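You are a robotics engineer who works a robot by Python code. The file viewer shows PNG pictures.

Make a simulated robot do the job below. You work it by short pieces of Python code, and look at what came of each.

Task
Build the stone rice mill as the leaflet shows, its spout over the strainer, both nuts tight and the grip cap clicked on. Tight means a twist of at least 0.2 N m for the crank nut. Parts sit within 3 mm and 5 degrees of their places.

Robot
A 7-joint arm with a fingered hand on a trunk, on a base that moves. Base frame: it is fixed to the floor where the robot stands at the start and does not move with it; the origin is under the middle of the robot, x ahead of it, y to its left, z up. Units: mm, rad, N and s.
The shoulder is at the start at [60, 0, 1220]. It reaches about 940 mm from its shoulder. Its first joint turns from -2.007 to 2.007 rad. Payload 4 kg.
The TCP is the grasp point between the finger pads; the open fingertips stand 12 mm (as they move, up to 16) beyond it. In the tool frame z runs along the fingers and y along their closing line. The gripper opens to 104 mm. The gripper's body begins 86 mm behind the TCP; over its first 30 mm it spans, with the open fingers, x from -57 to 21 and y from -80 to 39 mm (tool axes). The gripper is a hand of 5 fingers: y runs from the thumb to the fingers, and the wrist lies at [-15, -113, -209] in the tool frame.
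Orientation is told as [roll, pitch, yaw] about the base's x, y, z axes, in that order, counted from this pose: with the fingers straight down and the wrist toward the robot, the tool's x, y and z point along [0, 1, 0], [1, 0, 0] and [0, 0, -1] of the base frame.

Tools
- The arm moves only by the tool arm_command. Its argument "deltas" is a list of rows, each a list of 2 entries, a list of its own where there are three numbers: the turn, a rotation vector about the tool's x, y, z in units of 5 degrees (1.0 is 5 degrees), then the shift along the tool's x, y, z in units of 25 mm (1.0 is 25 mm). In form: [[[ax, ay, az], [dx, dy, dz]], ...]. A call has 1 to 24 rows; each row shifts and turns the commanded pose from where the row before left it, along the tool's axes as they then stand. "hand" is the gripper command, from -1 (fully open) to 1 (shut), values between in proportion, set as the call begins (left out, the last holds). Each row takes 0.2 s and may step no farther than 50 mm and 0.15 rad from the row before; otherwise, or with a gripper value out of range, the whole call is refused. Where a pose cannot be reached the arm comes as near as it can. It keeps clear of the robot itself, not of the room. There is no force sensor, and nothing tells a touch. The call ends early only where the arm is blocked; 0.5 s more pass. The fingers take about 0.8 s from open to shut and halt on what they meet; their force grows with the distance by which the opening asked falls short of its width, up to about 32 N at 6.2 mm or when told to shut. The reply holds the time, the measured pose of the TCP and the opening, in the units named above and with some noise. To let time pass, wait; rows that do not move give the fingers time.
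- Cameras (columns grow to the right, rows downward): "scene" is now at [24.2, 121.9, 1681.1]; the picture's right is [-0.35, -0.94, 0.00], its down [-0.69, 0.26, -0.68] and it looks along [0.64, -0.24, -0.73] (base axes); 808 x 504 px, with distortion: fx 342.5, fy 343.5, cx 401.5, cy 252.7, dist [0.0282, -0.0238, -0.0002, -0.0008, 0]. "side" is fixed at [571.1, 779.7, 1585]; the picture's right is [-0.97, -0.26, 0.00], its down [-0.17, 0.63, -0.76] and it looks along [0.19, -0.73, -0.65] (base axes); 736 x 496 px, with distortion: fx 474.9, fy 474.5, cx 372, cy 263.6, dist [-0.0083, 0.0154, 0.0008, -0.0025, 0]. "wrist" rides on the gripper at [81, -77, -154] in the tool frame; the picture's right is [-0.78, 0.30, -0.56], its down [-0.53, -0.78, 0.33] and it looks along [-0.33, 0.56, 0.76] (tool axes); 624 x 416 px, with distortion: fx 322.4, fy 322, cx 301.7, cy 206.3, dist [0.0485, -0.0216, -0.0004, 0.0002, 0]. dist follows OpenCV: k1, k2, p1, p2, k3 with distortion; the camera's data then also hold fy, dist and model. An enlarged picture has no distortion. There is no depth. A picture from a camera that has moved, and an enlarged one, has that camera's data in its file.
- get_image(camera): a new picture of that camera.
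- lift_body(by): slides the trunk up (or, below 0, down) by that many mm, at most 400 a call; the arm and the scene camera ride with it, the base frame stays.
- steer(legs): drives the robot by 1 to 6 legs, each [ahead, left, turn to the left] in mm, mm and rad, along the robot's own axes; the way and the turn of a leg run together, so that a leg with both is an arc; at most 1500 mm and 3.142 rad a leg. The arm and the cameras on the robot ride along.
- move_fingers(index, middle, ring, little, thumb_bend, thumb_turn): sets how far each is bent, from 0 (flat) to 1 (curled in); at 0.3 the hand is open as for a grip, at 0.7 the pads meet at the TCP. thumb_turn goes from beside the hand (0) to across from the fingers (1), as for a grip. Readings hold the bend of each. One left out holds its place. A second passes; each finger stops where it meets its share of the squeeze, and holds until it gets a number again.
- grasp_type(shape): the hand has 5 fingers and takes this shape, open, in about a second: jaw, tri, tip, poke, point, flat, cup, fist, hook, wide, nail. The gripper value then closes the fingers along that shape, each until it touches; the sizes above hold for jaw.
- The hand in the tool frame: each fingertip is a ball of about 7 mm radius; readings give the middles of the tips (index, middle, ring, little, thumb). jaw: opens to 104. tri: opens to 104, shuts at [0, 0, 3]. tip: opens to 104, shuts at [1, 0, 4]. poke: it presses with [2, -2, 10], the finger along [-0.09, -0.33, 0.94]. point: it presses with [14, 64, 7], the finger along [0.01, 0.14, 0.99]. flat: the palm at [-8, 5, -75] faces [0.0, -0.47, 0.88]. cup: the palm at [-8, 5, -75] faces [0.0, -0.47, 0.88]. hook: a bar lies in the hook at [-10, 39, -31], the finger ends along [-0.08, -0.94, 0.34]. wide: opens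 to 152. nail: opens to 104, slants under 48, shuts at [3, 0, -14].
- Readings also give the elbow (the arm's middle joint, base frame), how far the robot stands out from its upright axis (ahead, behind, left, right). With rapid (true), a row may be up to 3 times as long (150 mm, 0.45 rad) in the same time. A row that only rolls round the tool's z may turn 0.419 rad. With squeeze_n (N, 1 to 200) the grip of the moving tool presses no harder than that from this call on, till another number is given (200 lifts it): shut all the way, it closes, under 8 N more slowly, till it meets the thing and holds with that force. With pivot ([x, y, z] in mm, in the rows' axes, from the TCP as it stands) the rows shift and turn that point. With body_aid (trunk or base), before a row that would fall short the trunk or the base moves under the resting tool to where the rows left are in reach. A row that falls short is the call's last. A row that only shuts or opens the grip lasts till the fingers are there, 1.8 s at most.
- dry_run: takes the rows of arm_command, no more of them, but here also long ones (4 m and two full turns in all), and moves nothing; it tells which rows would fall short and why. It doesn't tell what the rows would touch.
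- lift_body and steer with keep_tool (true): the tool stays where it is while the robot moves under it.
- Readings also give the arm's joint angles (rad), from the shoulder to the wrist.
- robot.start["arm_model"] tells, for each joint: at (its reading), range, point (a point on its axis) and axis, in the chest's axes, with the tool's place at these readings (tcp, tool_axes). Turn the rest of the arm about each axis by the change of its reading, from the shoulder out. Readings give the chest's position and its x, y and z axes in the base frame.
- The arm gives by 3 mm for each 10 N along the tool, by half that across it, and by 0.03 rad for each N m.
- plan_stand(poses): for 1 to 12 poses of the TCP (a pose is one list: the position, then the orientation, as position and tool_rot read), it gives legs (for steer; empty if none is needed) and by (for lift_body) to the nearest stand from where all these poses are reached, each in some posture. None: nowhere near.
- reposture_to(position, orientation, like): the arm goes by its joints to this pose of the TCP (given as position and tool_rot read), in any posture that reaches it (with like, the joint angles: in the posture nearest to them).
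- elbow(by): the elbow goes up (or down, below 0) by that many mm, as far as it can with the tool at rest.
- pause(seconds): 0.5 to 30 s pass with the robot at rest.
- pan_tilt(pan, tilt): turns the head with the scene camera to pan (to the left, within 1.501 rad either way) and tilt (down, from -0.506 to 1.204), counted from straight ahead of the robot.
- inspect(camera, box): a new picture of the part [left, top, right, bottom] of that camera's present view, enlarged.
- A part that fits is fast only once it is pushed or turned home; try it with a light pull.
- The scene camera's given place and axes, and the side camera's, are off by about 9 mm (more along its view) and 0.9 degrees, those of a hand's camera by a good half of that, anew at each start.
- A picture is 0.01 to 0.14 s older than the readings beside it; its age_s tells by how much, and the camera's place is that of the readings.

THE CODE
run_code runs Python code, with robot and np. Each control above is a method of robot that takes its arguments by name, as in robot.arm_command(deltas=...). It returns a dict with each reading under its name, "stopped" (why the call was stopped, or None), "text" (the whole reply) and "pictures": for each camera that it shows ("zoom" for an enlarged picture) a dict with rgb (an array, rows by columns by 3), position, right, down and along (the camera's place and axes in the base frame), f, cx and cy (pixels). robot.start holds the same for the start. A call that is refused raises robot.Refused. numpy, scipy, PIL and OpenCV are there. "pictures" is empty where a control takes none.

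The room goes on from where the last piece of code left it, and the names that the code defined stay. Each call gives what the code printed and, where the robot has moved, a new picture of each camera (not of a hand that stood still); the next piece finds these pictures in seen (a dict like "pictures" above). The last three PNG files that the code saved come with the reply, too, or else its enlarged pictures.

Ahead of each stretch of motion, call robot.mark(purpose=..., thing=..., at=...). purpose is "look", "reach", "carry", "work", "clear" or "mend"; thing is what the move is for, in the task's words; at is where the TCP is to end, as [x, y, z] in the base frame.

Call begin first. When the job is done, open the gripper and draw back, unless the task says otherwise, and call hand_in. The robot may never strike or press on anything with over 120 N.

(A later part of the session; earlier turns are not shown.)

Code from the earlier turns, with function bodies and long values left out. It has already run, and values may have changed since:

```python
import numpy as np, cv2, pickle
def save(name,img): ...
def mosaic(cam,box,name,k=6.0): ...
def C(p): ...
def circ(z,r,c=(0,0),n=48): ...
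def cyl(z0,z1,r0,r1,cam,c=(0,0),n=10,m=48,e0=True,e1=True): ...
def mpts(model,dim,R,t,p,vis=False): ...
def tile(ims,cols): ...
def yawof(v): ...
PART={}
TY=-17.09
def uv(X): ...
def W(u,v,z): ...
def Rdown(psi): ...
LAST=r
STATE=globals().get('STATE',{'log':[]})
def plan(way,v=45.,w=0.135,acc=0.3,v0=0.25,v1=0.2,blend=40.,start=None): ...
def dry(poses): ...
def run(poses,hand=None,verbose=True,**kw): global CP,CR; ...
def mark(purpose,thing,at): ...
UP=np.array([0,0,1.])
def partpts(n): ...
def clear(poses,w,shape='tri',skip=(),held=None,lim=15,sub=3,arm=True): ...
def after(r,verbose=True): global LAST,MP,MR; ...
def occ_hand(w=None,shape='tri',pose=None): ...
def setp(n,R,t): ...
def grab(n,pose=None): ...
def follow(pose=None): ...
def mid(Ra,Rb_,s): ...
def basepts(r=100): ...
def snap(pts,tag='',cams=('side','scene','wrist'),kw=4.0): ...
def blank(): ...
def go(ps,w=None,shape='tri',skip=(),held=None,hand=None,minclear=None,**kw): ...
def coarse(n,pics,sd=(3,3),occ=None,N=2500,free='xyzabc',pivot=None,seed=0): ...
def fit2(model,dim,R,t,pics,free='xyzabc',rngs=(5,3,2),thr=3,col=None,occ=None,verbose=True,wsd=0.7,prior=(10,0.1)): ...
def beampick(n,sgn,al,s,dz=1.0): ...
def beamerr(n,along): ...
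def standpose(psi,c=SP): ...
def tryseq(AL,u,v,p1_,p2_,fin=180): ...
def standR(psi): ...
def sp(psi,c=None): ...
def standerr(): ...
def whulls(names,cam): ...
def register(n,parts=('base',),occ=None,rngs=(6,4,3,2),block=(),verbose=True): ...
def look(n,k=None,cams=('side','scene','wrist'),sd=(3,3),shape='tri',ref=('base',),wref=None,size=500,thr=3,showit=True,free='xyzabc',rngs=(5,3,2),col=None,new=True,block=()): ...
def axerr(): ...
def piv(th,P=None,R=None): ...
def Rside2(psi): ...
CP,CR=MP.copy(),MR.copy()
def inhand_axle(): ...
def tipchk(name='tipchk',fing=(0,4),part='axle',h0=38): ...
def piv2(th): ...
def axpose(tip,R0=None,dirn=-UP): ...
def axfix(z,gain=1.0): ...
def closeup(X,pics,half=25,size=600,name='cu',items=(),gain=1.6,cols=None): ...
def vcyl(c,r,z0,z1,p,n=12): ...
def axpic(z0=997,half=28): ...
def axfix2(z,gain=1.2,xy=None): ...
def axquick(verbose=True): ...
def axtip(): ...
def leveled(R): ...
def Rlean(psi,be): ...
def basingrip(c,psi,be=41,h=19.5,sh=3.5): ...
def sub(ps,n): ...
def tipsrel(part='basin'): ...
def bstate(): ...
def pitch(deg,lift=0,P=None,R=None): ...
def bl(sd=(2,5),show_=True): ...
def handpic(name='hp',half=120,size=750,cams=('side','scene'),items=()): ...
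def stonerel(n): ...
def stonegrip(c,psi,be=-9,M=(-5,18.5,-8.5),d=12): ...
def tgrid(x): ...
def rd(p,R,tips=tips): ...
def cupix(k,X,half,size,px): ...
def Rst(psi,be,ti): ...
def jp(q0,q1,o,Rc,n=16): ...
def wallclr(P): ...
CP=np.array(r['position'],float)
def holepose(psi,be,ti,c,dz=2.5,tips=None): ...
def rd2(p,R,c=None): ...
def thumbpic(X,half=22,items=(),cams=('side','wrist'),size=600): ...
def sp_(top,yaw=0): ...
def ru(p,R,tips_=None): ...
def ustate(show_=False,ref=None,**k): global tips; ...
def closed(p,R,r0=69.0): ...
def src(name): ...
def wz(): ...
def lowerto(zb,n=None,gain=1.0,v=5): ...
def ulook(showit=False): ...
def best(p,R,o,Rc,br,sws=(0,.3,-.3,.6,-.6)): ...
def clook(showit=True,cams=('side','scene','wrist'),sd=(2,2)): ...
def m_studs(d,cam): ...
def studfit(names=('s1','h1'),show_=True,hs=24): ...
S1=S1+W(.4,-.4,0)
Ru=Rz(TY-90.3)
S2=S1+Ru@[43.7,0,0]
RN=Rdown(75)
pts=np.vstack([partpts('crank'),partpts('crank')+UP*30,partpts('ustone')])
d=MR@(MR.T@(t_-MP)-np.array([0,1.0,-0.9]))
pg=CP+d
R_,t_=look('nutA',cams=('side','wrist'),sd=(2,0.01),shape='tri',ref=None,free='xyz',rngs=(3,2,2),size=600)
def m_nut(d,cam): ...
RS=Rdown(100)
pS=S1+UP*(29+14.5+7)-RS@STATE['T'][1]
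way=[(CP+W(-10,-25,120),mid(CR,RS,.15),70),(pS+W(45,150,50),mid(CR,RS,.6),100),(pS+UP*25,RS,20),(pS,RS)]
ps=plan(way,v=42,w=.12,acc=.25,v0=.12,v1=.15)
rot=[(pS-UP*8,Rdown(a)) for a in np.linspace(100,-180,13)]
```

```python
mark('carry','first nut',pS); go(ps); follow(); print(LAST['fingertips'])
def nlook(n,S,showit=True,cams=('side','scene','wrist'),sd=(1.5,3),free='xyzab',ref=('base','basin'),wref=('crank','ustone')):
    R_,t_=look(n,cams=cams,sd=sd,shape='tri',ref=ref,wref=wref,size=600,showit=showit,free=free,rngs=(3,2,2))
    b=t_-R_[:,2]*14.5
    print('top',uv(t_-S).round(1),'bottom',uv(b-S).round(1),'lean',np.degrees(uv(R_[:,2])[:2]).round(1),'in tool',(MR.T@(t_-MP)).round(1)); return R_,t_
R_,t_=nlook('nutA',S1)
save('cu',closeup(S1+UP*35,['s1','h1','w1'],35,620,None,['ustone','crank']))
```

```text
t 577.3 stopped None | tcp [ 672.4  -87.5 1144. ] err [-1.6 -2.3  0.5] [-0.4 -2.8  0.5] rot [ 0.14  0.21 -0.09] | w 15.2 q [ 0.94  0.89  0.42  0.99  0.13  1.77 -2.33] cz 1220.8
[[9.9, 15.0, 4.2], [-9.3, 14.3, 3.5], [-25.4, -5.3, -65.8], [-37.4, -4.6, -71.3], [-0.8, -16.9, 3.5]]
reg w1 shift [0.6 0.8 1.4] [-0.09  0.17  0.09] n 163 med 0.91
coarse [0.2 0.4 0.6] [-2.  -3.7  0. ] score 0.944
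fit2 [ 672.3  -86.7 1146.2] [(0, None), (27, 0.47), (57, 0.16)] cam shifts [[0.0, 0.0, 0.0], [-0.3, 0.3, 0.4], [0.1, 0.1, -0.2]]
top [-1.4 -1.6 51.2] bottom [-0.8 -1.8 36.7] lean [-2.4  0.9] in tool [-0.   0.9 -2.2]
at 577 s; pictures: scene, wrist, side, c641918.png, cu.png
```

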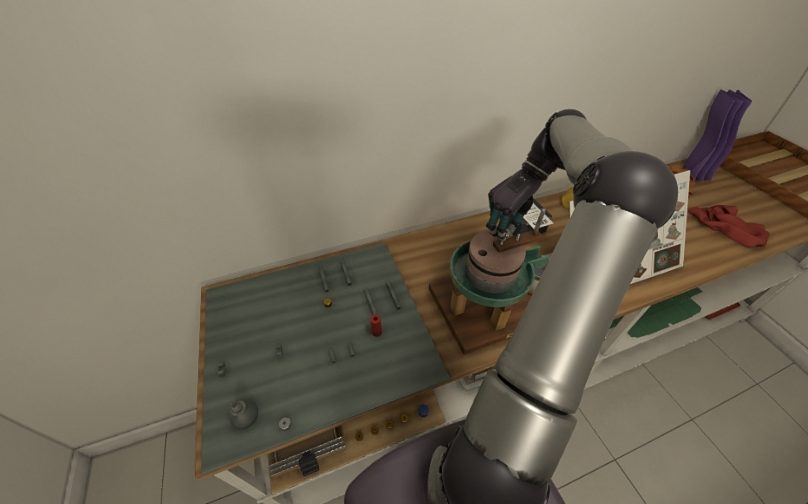

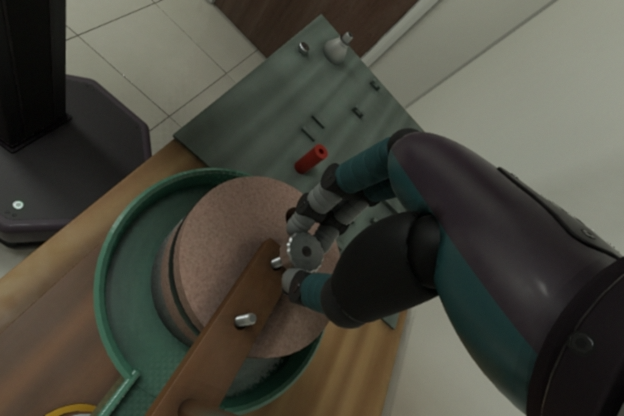

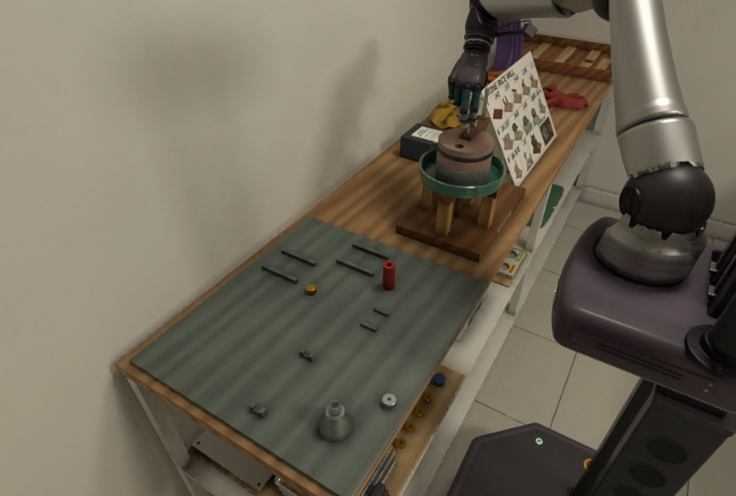

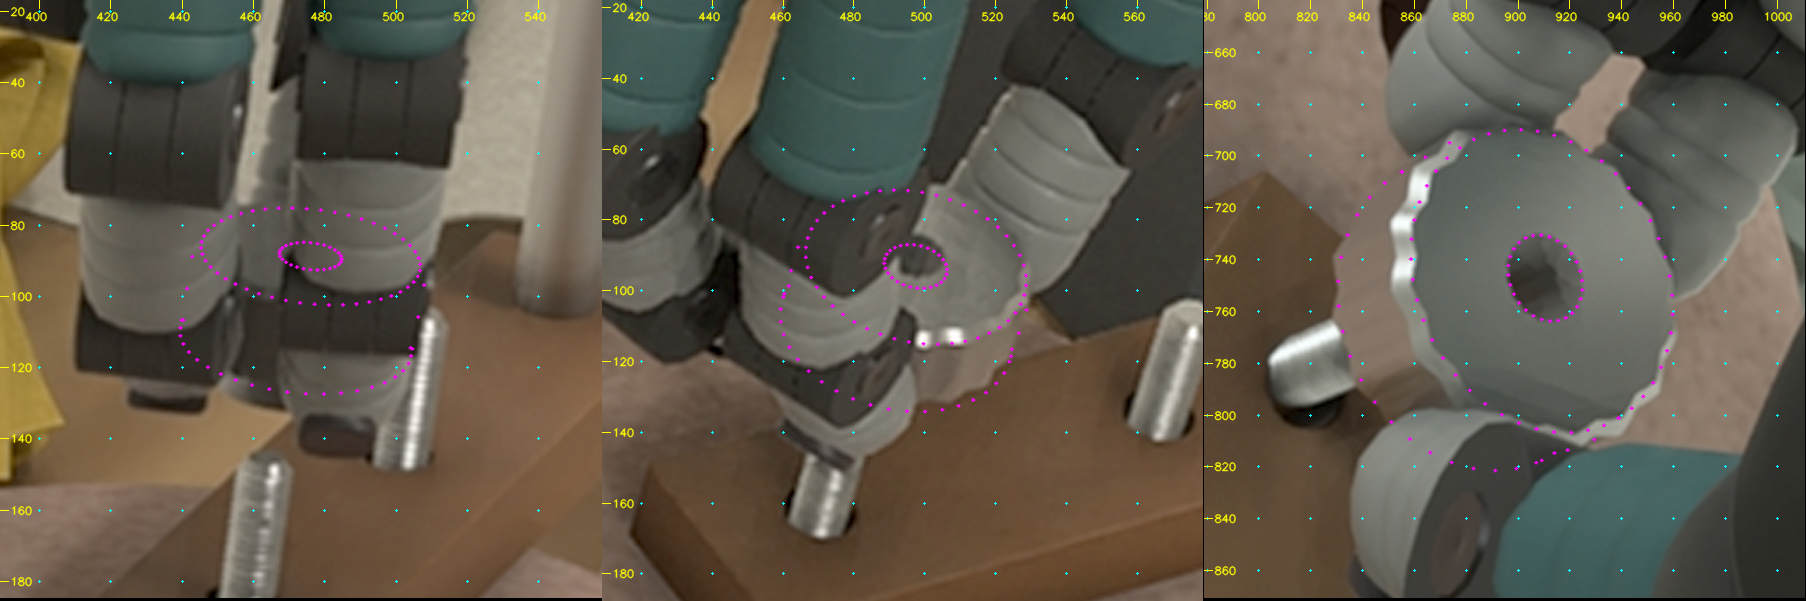

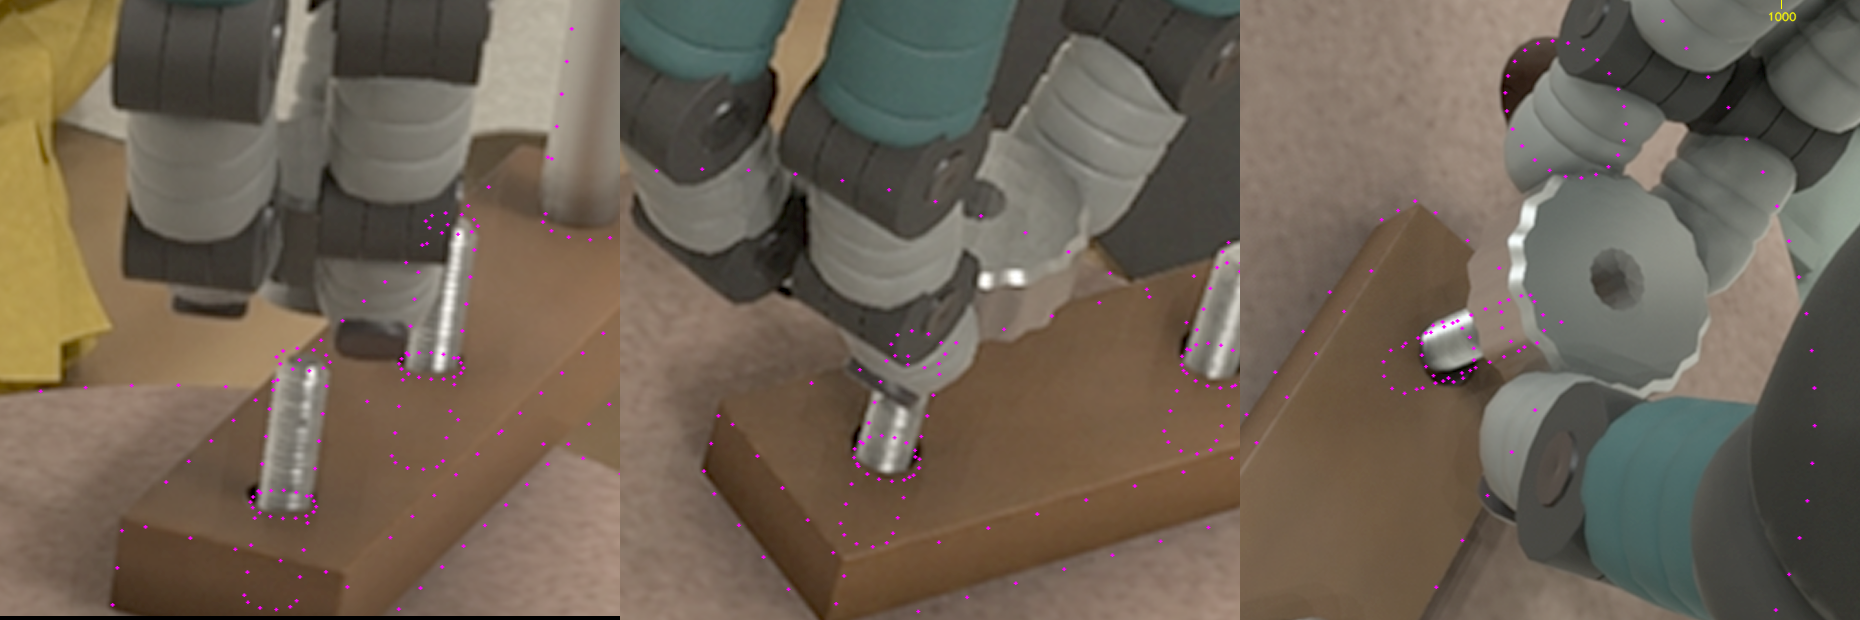

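```python
oc=occ_hand(shape='tri')
d,R,t=fit2(*PART['crank'],['s1','h1'],'xyc',rngs=(3,2),occ=oc); setp('crank',R,t); print('crank',uv(t-S1).round(2),(yawof(R)[0]-TY).round(2))
def m_studtops(d,cam): return [cyl(13,27.5,2.9,2.9,cam,(x,0),n=14,m=10,e0=False,e1=False) for x in(0,d['x'])]+[(circ(29,2.0,(x,0),n=10),None) for x in(0,d['x'])]
def relnut(n,k,names=('s1','h1','w1'),free='xyzab',reg=True):
    oc=occ_hand(shape='tri'); Rn,tn=PART[n][2:]
    if reg and 'w1' in names: register('w1',('ustone','basin','crank'),occ=oc,block=[n])
    oc2=np.vstack([oc,[np.r_[tn-Rn[:,2]*5,13.5]]])
    d,R,t=fit2(m_studtops,dict(x=43.7),Ru,S1,list(names),'xyc',rngs=(3,2,2),occ=oc2,wsd=.3)
    S=t+R@[43.7*k,0,0]; print('studs',uv(t-S1).round(2),(yawof(R)[0]-TY).round(2))
    _,Rn,tn=fit2(*PART[n],list(names),free,rngs=(3,2,2),occ=oc,wsd=.3); setp(n,Rn,tn)
    print('top',uv(tn-S).round(1),'bottom',uv(tn-Rn[:,2]*14.5-S).round(1),'lean',np.degrees(uv(Rn[:,2])[:2]).round(1),'in tool',(MR.T@(tn-MP)).round(1))
    P=[mpts(m_studtops,d,R,t,C(a))[0] for a in names]
    save('cu',tile([closeup(S+UP*30,[a],32,620,None,[n,p_]) for a,p_ in zip(names,P)],3))
    return Rn,tn,S
Rn,tn,S=relnut('nutA',0)
```

```text
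fit2 [ 674.7  -85.9 1106.5] [(111, 0.27), (128, 0.3)] cam shifts [[2.5, -6.3, -3.2], [1.8, -1.9, -2.6]]
crank [ 1.05 -0.77 11.5 ] -90.08
reg w1 shift [2.2 1.9 0.7] [ 0.11 -0.03  0.11] n 329 med 0.52
fit2 [ 673.6  -84.6 1095. ] [(43, 0.19), (50, 0.26), (39, 0.42)] cam shifts [[2.0, -4.8, -2.5], [1.9, -1.9, -2.7], [0.4, 0.8, -1.8]]
studs [-0.03  0.51  0.  ] -90.16
fit2 [ 672.2  -86.9 1147.1] [(0, None), (27, 0.42), (49, 0.62)] cam shifts [[0.0, -0.0, -0.0], [-0.2, 0.2, 0.2], [0.0, 0.0, -0.0]]
top [-1.5 -2.3 52.1] bottom [ 0.5 -2.5 37.8] lean [-7.9  1. ] in tool [ 0.1  0.7 -3.1]
at 577 s; pictures: cu.png
```

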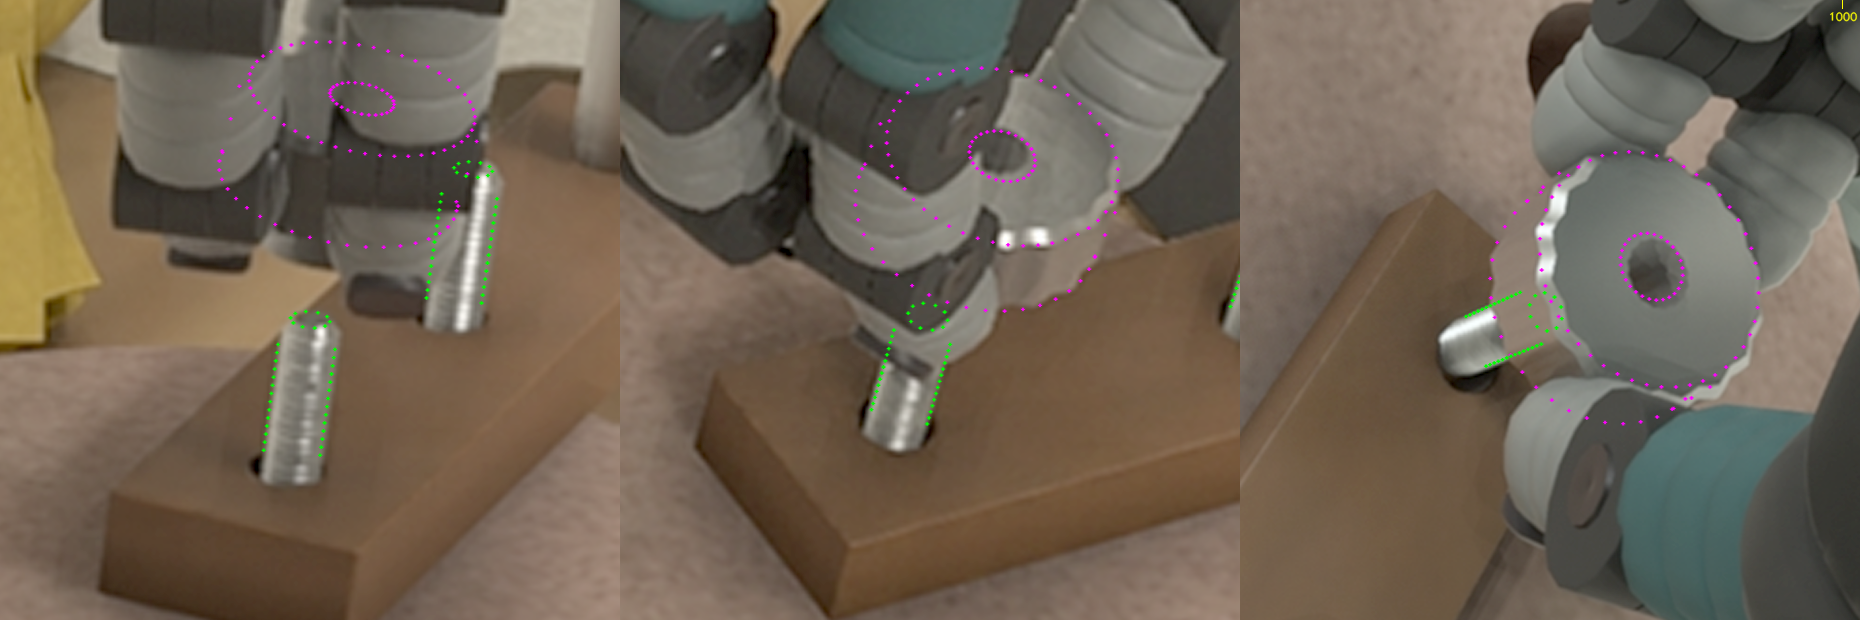

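```python
def relnut(n,k,names=('s1','h1','w1'),free='xyz',reg=True,hgt=14.5):
    oc=occ_hand(shape='tri'); Rn,tn=PART[n][2:]
    if reg and 'w1' in names: register('w1',('ustone','basin','crank'),occ=oc,block=[n])
    oc2=np.vstack([oc,[np.r_[tn-Rn[:,2]*5,13.5]]])
    d,R,t=fit2(m_studtops,dict(x=43.7),Ru,S1,list(names),'xyc',rngs=(3,2,2),occ=oc2,wsd=.3)
    S=t+R@[43.7*k,0,0]; print('studs',uv(t-S1).round(2),(yawof(R)[0]-TY).round(2))
    coarse(n,list(names),(1.5,0.01),oc,free='xyz')
    _,Rn,tn=fit2(*PART[n],list(names),'xyz',rngs=(3,2,2),occ=oc,wsd=.3); setp(n,Rn,tn)
    if free!='xyz': _,Rn,tn=fit2(*PART[n],list(names),free,rngs=(2,2),occ=oc,wsd=.3); setp(n,Rn,tn)
    print('top',uv(tn-S).round(1),'bottom',uv(tn-Rn[:,2]*hgt-S).round(1),'lean',np.degrees(uv(Rn[:,2])[:2]).round(1),'in tool',(MR.T@(tn-MP)).round(1))
    P=[mpts(m_studtops,d,R,t,C(a))[0] for a in names]
    save('cu',tile([closeup(S+UP*(tn[2]-S[2]-12),[a],32,620,None,[n,p_]) for a,p_ in zip(names,P)],3))
    return Rn,tn,S
follow(); Rn,tn,S=relnut('nutA',0,reg=False,free='xyzab')
```

```text
fit2 [ 673.6  -84.5 1095. ] [(43, 0.19), (51, 0.26), (38, 0.4)] cam shifts [[2.2, -5.4, -2.8], [2.2, -2.2, -3.1], [0.6, 1.0, -2.1]]
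studs [-0.08  0.57  0.  ] -90.12
coarse [1.2 0.4 1. ] [0. 0. 0.] score 1.094
fit2 [ 673.3  -86.8 1146.9] [(0, None), (29, 0.32), (58, 0.22)] cam shifts [[-0.0, 0.0, 0.0], [0.5, -0.5, -0.6], [0.3, 0.4, -0.6]]
fit2 [ 673.3  -86.8 1146.9] [(0, None), (29, 0.29), (58, 0.23)] cam shifts [[0.0, -0.0, -0.0], [0.5, -0.5, -0.6], [0.4, 0.5, -0.8]]
top [-0.3 -2.3 51.9] bottom [-0.4 -2.4 37.4] lean [0.2 0.3] in tool [-0.9  0.5 -2.9]
at 577 s; pictures: cu.png
```

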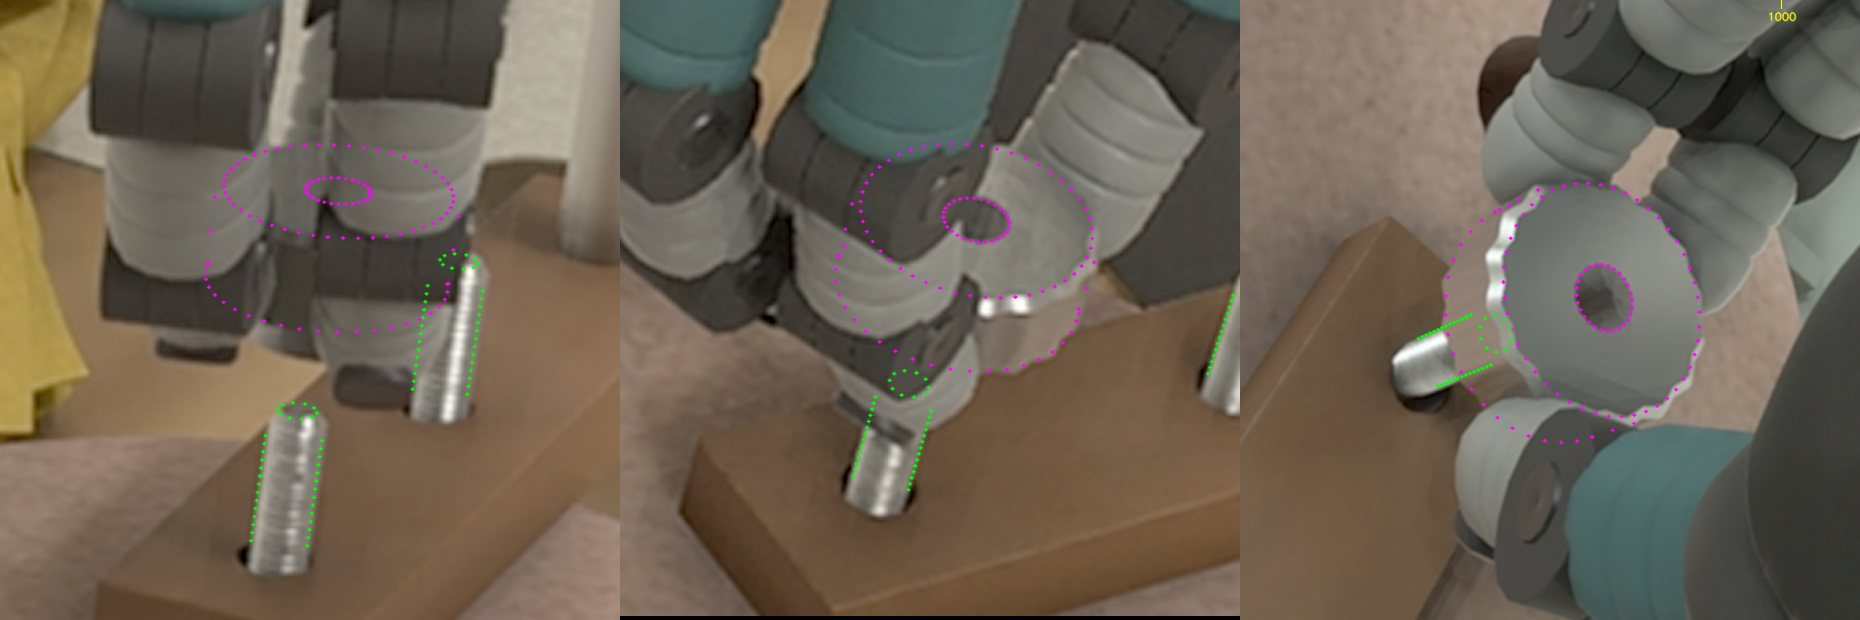

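```python
def nsnap(n,wk=3.0):
    pts=np.vstack([partpts(n),partpts('crank'),partpts('ustone')]); oc=occ_hand(shape='tri')
    snap(np.vstack([basepts(100),pts]),'1',('side','scene')); mosaic('wrist',[40,100,420,416],'w1',k=wk)
    for a in('s1','h1'): register(a,('base','basin'),occ=oc,block=[n,'ustone'],verbose=False)
grab('nutA')
p=CP+W(.5,2.2,-6.3)
go(plan([(p+UP*2,CR,2),(p,CR)],v=3,acc=.4,v0=.6,v1=.5)); follow()
nsnap('nutA'); Rn,tn,S=relnut('nutA',0)
```

```text
t 578.5 stopped None | tcp [ 675.2  -83.6 1138.8] err [ 0.7 -0.6  1.6] [2.1 0.9 1.2] rot [ 0.11  0.22 -0.05] | w 14.1 q [ 0.94  0.89  0.42  1.    0.13  1.75 -2.33] cz 1220.9
reg w1 shift [1.5 1.2 1. ] [ 0.12 -0.02  0.11] n 319 med 0.42
fit2 [ 673.7  -84.7 1095. ] [(43, 0.19), (42, 0.21), (47, 0.44)] cam shifts [[1.7, -4.1, -2.1], [0.8, -0.8, -1.2], [0.2, 0.5, -1.2]]
studs [0.05 0.38 0.  ] -90.19
coarse [-1.4  0.2 -0.7] [0. 0. 0.] score 1.113
fit2 [ 674.5  -82.7 1141.2] [(0, None), (31, 0.25), (56, 0.32)] cam shifts [[-0.0, 0.0, 0.0], [1.0, -0.9, -1.1], [0.3, 0.4, -0.6]]
top [ 0.8  2.  46.2] bottom [ 0.7  1.9 31.7] lean [0.2 0.3] in tool [ 0.6  1.  -2.4]
at 579 s; pictures: scene, wrist, side, cu.png
```

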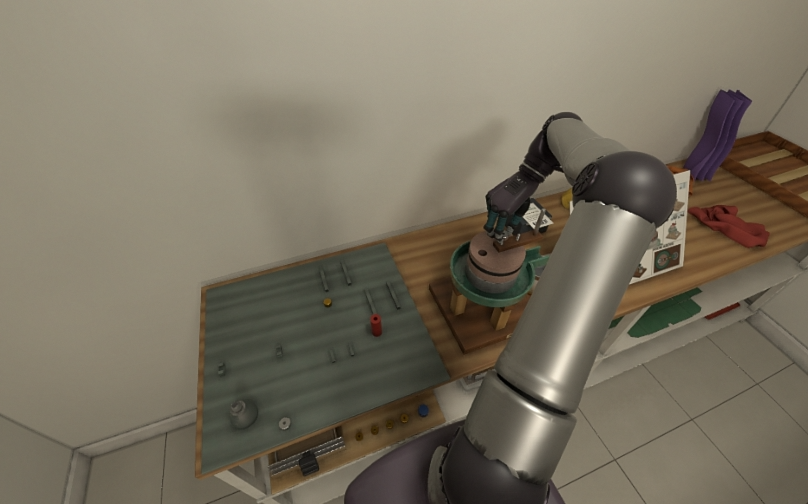

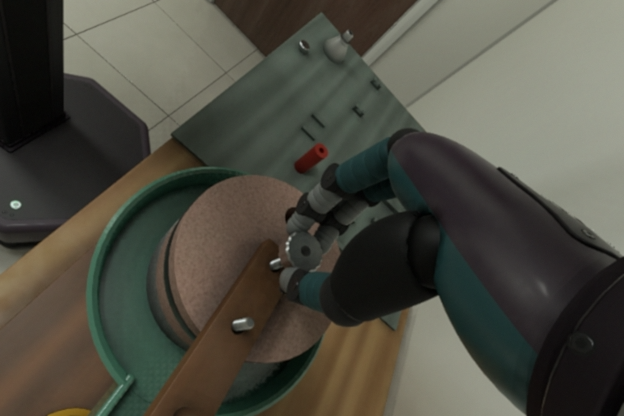

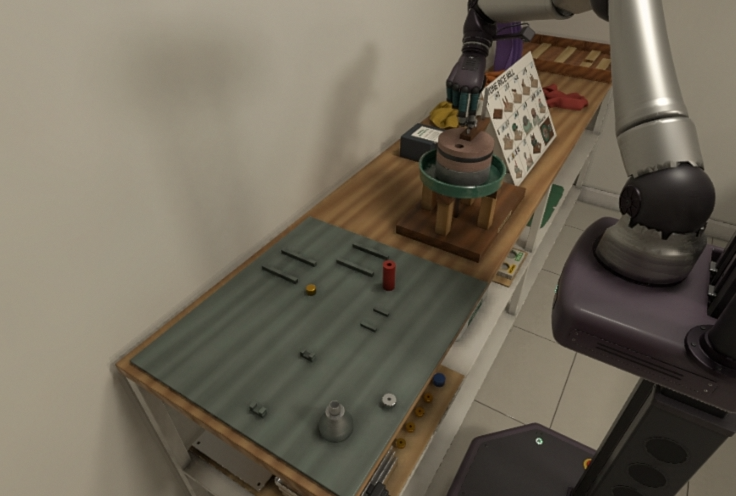

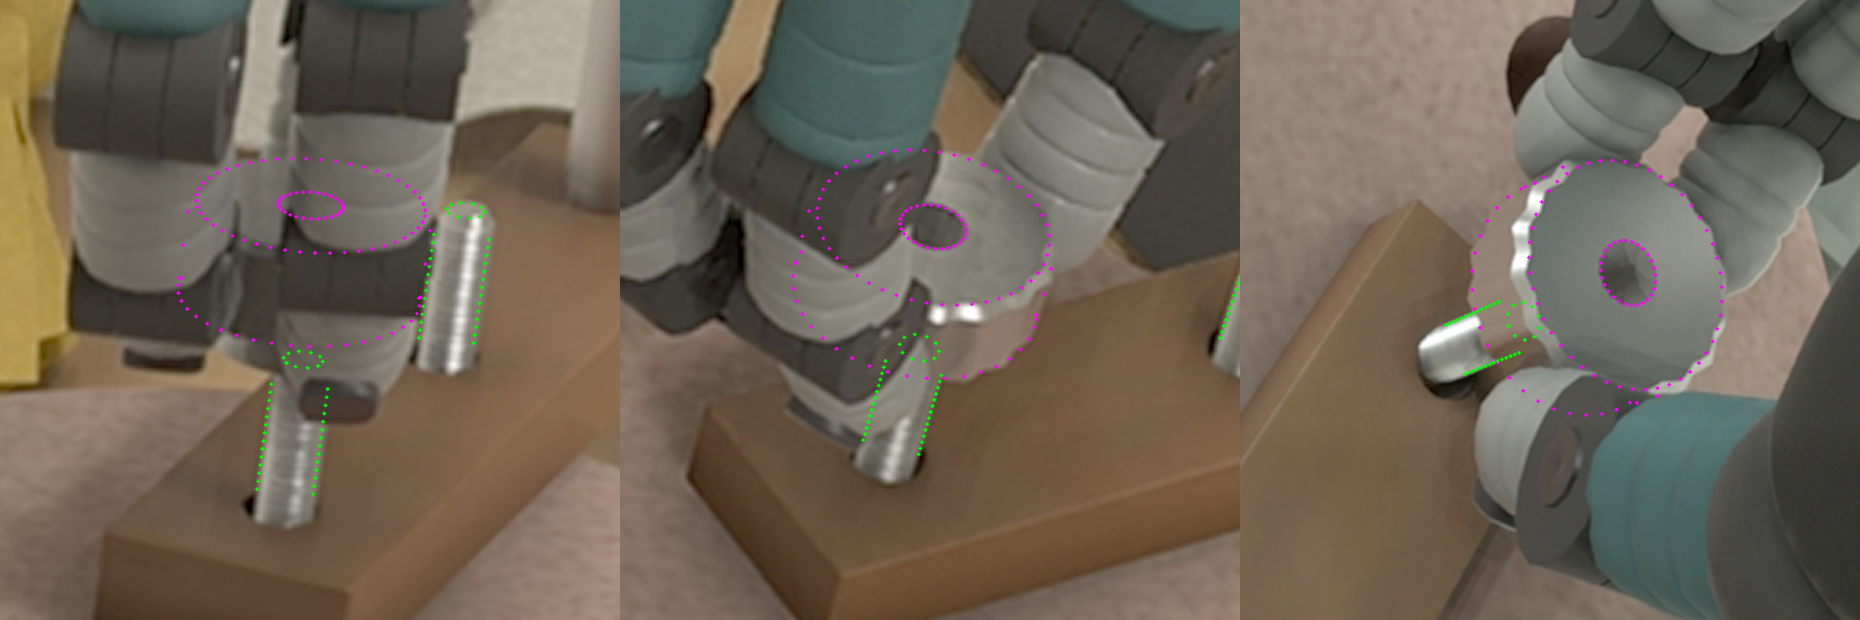

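```python
grab('nutA'); print(uv(CP).round(1),uv(MP).round(1),LAST['time'])
p=CP+W(-.5,-1.3,-1.0)
run([(p,CR)]); follow()
nsnap('nutA'); Rn,tn,S=relnut('nutA',0)
```

```text
[ 674.5  -83.1 1137.2] [ 675.2  -83.6 1138.8] 578.5
t 579.1 stopped None | tcp [ 674.6  -84.9 1138.1] err [ 0.6 -0.5  1.9] [0.5 1.  0.5] rot [ 0.09  0.04 -0.08] | w 14.1 q [ 0.94  0.89  0.42  1.01  0.13  1.75 -2.33] cz 1220.8
reg w1 shift [1.5 0.8 1.1] [ 0.2  -0.1   0.16] n 320 med 0.53
fit2 [ 673.6  -84.6 1095. ] [(41, 0.23), (40, 0.22), (38, 0.35)] cam shifts [[2.1, -5.2, -2.6], [1.4, -1.4, -2.1], [0.5, 0.8, -1.7]]
studs [-0.05  0.48  0.  ] -90.13
coarse [-0.5  0.4 -0.2] [0. 0. 0.] score 1.112
fit2 [ 673.4  -83.5 1140.4] [(1, 0.07), (32, 0.29), (56, 0.31)] cam shifts [[0.0, -0.1, -0.0], [0.8, -0.8, -1.0], [0.2, 0.3, -0.5]]
top [-0.2  1.1 45.4] bottom [-0.2  1.  30.9] lean [-0.   0.4] in tool [ 1.   1.5 -2.3]
at 579 s; pictures: scene, wrist, side, cu.png
```

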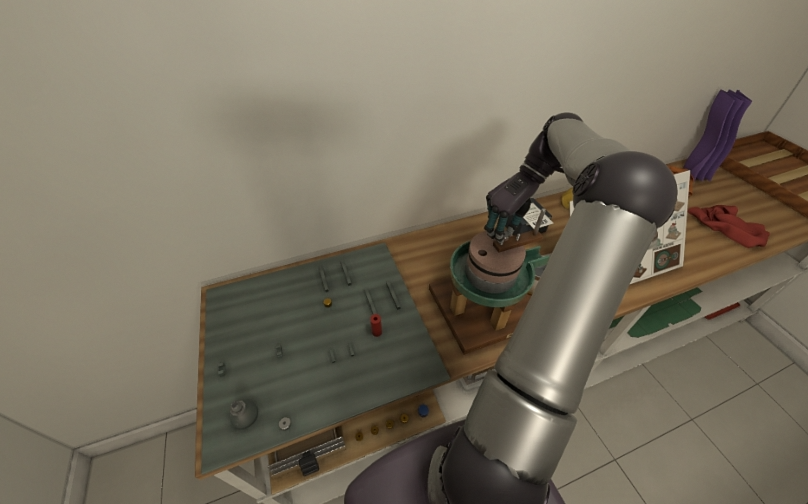

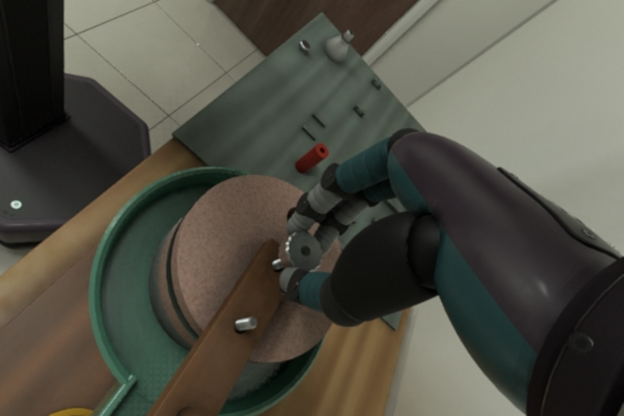

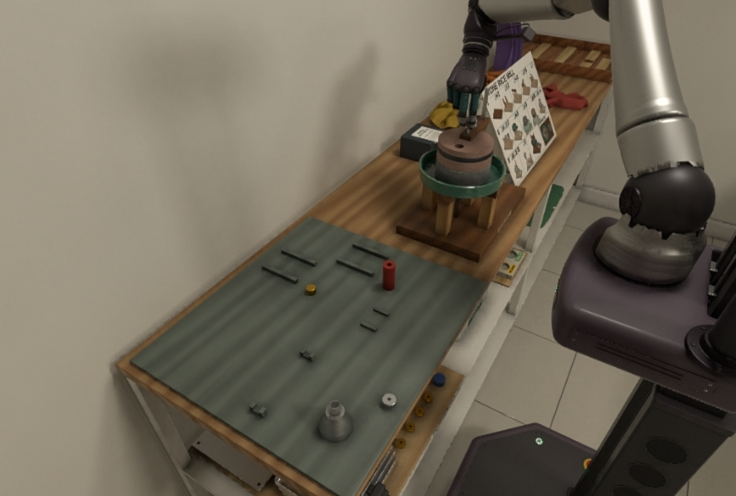

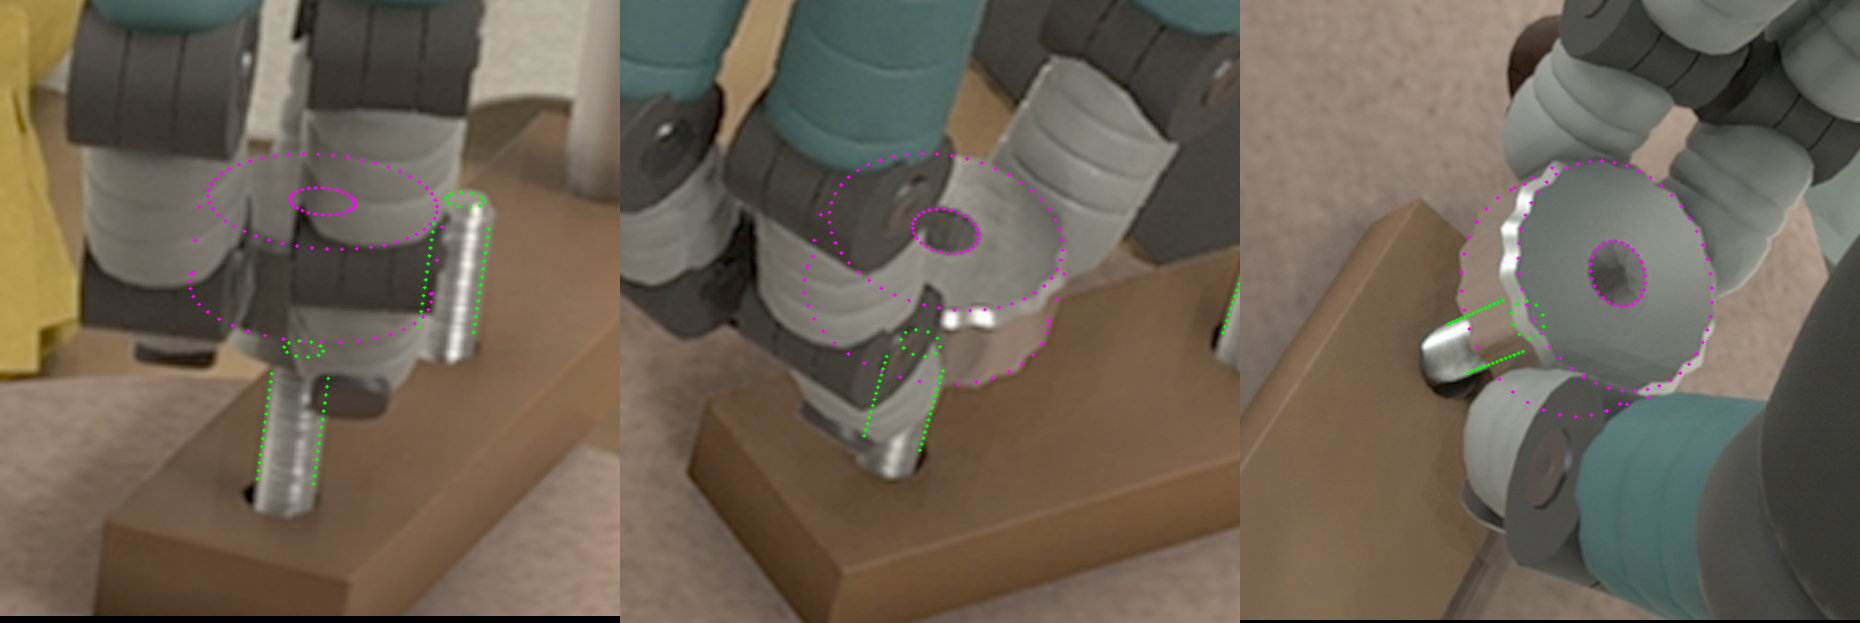

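```python
grab('nutA')
p0=CP.copy()
run([(p0+W(.1,-.7,-1.5),CR),(p0+W(.1,-.7,-3.2),CR),(p0+W(.1,-.7,-4.8),CR),(p0+W(.1,-.7,-6),CR)]); follow()
nsnap('nutA'); Rn,tn,S=relnut('nutA',0,free='xyzab'); print(LAST['fingertips'])
```

```text
t 580.1 stopped None | tcp [ 674.8  -85.5 1132.8] err [ 0.7 -0.4  2.6] [-0.1  0.3  2.4] rot [ 0.17  0.16 -0.03] | w 14.1 q [ 0.95  0.9   0.42  1.01  0.13  1.75 -2.34] cz 1220.9
reg w1 shift [0.3 0.8 0.4] [ 0.12 -0.08  0.14] n 314 med 0.45
fit2 [ 673.6  -84.6 1095. ] [(29, 0.18), (37, 0.23), (38, 0.39)] cam shifts [[1.9, -4.8, -2.5], [1.8, -1.8, -2.6], [0.5, 0.8, -1.7]]
studs [-0.05  0.49  0.  ] -90.13
coarse [-0.8 -1.2 -0.1] [0. 0. 0.] score 1.119
fit2 [ 672.7  -85.4 1135.1] [(1, 0.23), (37, 0.33), (61, 0.35)] cam shifts [[-0.1, 0.4, 0.1], [1.0, -1.0, -1.2], [0.2, 0.4, -0.6]]
fit2 [ 672.7  -85.4 1135.2] [(1, 0.14), (38, 0.28), (61, 0.3)] cam shifts [[-0.1, 0.3, 0.1], [1.2, -1.1, -1.4], [0.2, 0.3, -0.4]]
top [-1.  -0.7 40.2] bottom [-0.7 -0.8 25.7] lean [-1.   0.2] in tool [ 2.1  0.5 -2.4]
[[9.9, 15.0, 4.2], [-9.3, 14.3, 3.5], [-25.4, -5.3, -65.8], [-37.4, -4.6, -71.3], [1.0, -17.0, 3.7]]
at 580 s; pictures: scene, wrist, side, cu.png
```

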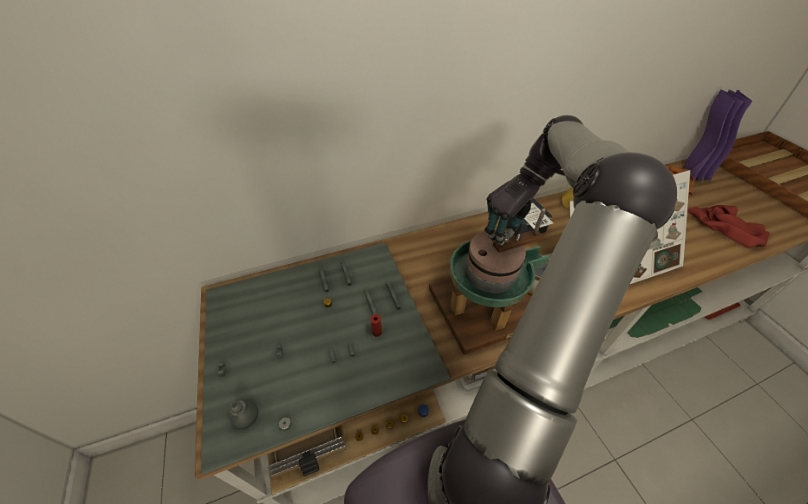

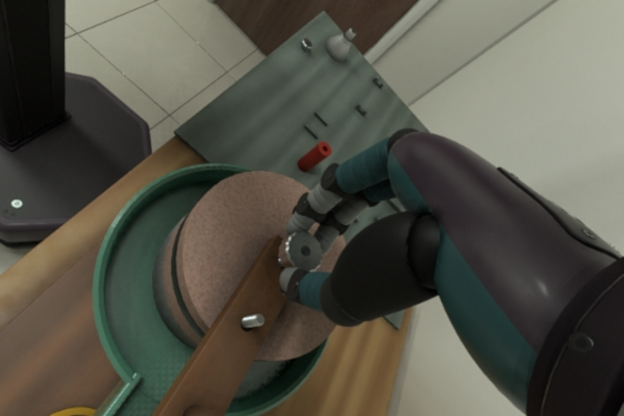

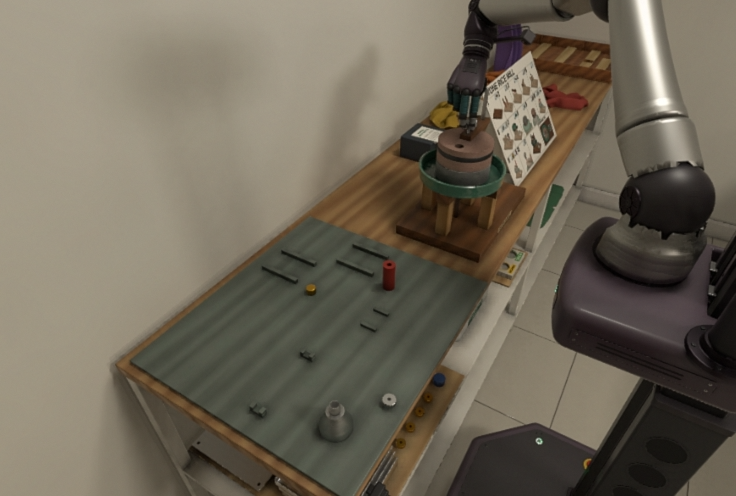

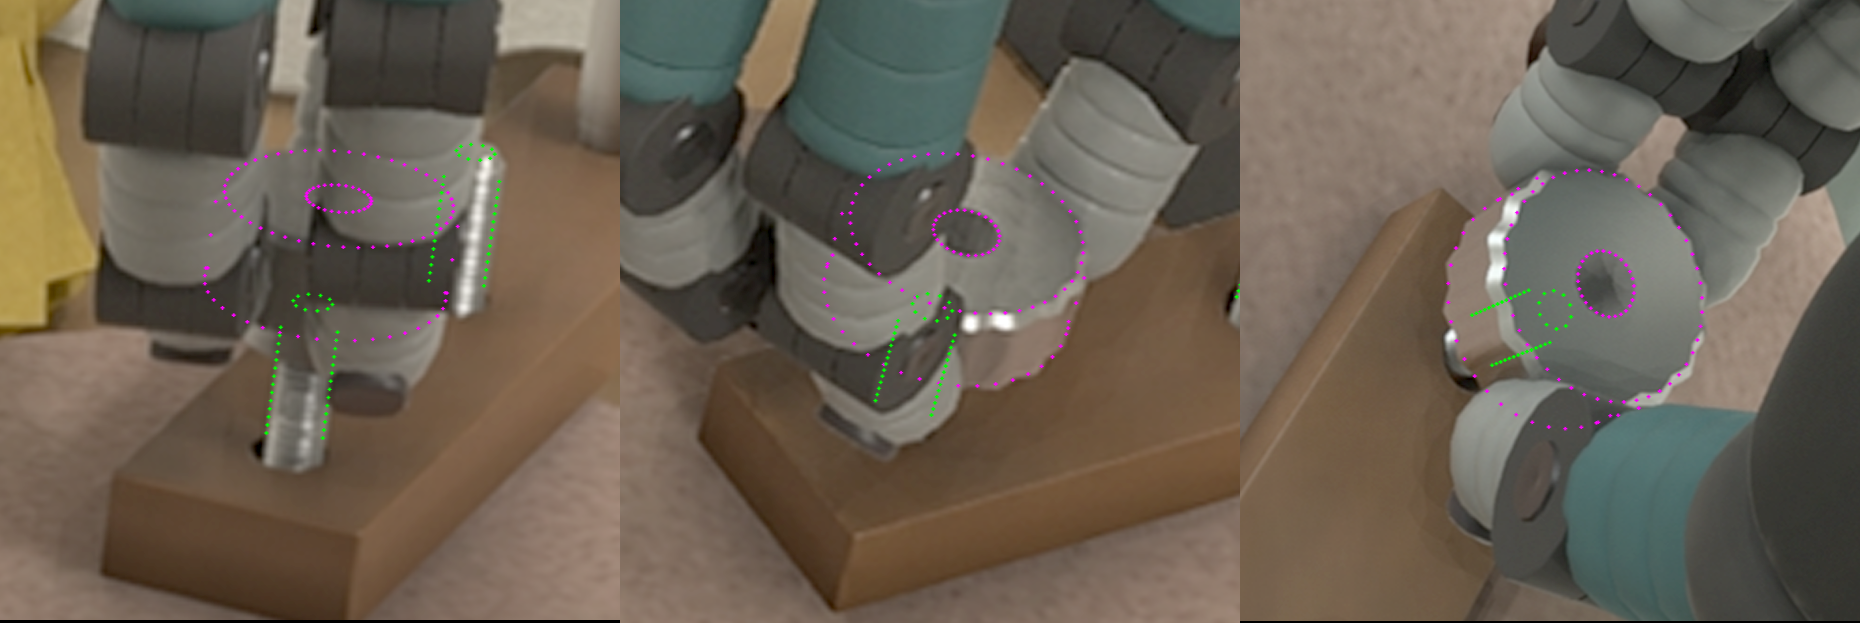

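```python
grab('nutA'); p0=CP.copy()
run([(p0+W(.5,.3,-1.3),CR),(p0+W(.5,.3,-2.6),CR)]); follow()
nsnap('nutA'); Rn,tn,S=relnut('nutA',0,free='xyzab'); print(LAST['fingertips'])
```

```text
t 580.9 stopped None | tcp [ 672.9  -85.7 1127.9] err [-1.7 -1.   0.3] [-0.7  0.1  1.6] rot [ 0.04  0.17 -0.06] | w 15.2 q [ 0.95  0.9   0.42  1.02  0.13  1.74 -2.34] cz 1220.9
reg w1 shift [2.2 0.8 0.2] [ 0.18 -0.01  0.12] n 297 med 0.49
fit2 [ 673.8  -84.6 1095. ] [(10, 0.16), (38, 0.23), (38, 0.33)] cam shifts [[1.3, -3.0, -1.5], [2.0, -1.9, -2.8], [0.5, 0.8, -1.9]]
studs [0.08 0.54 0.  ] -90.37
coarse [2.  0.7 1.5] [0. 0. 0.] score 1.119
fit2 [ 672.8  -84.8 1131.8] [(0, None), (33, 0.32), (61, 0.29)] cam shifts [[0.0, -0.0, -0.0], [0.6, -0.7, -0.8], [0.2, 0.3, -0.4]]
fit2 [ 672.7  -84.8 1131.8] [(1, 0.56), (34, 0.3), (62, 0.32)] cam shifts [[-0.1, 0.3, 0.1], [0.9, -0.9, -1.2], [0.3, 0.4, -0.5]]
top [-1.  -0.2 36.8] bottom [-1.1 -0.2 22.3] lean [0.5 0. ] in tool [ 0.   1.  -3.9]
[[8.6, 15.0, 4.1], [-9.3, 14.3, 3.5], [-25.4, -5.3, -65.8], [-37.4, -4.6, -71.3], [-0.4, -17.1, 3.8]]
at 581 s; pictures: scene, wrist, side, cu.png
```

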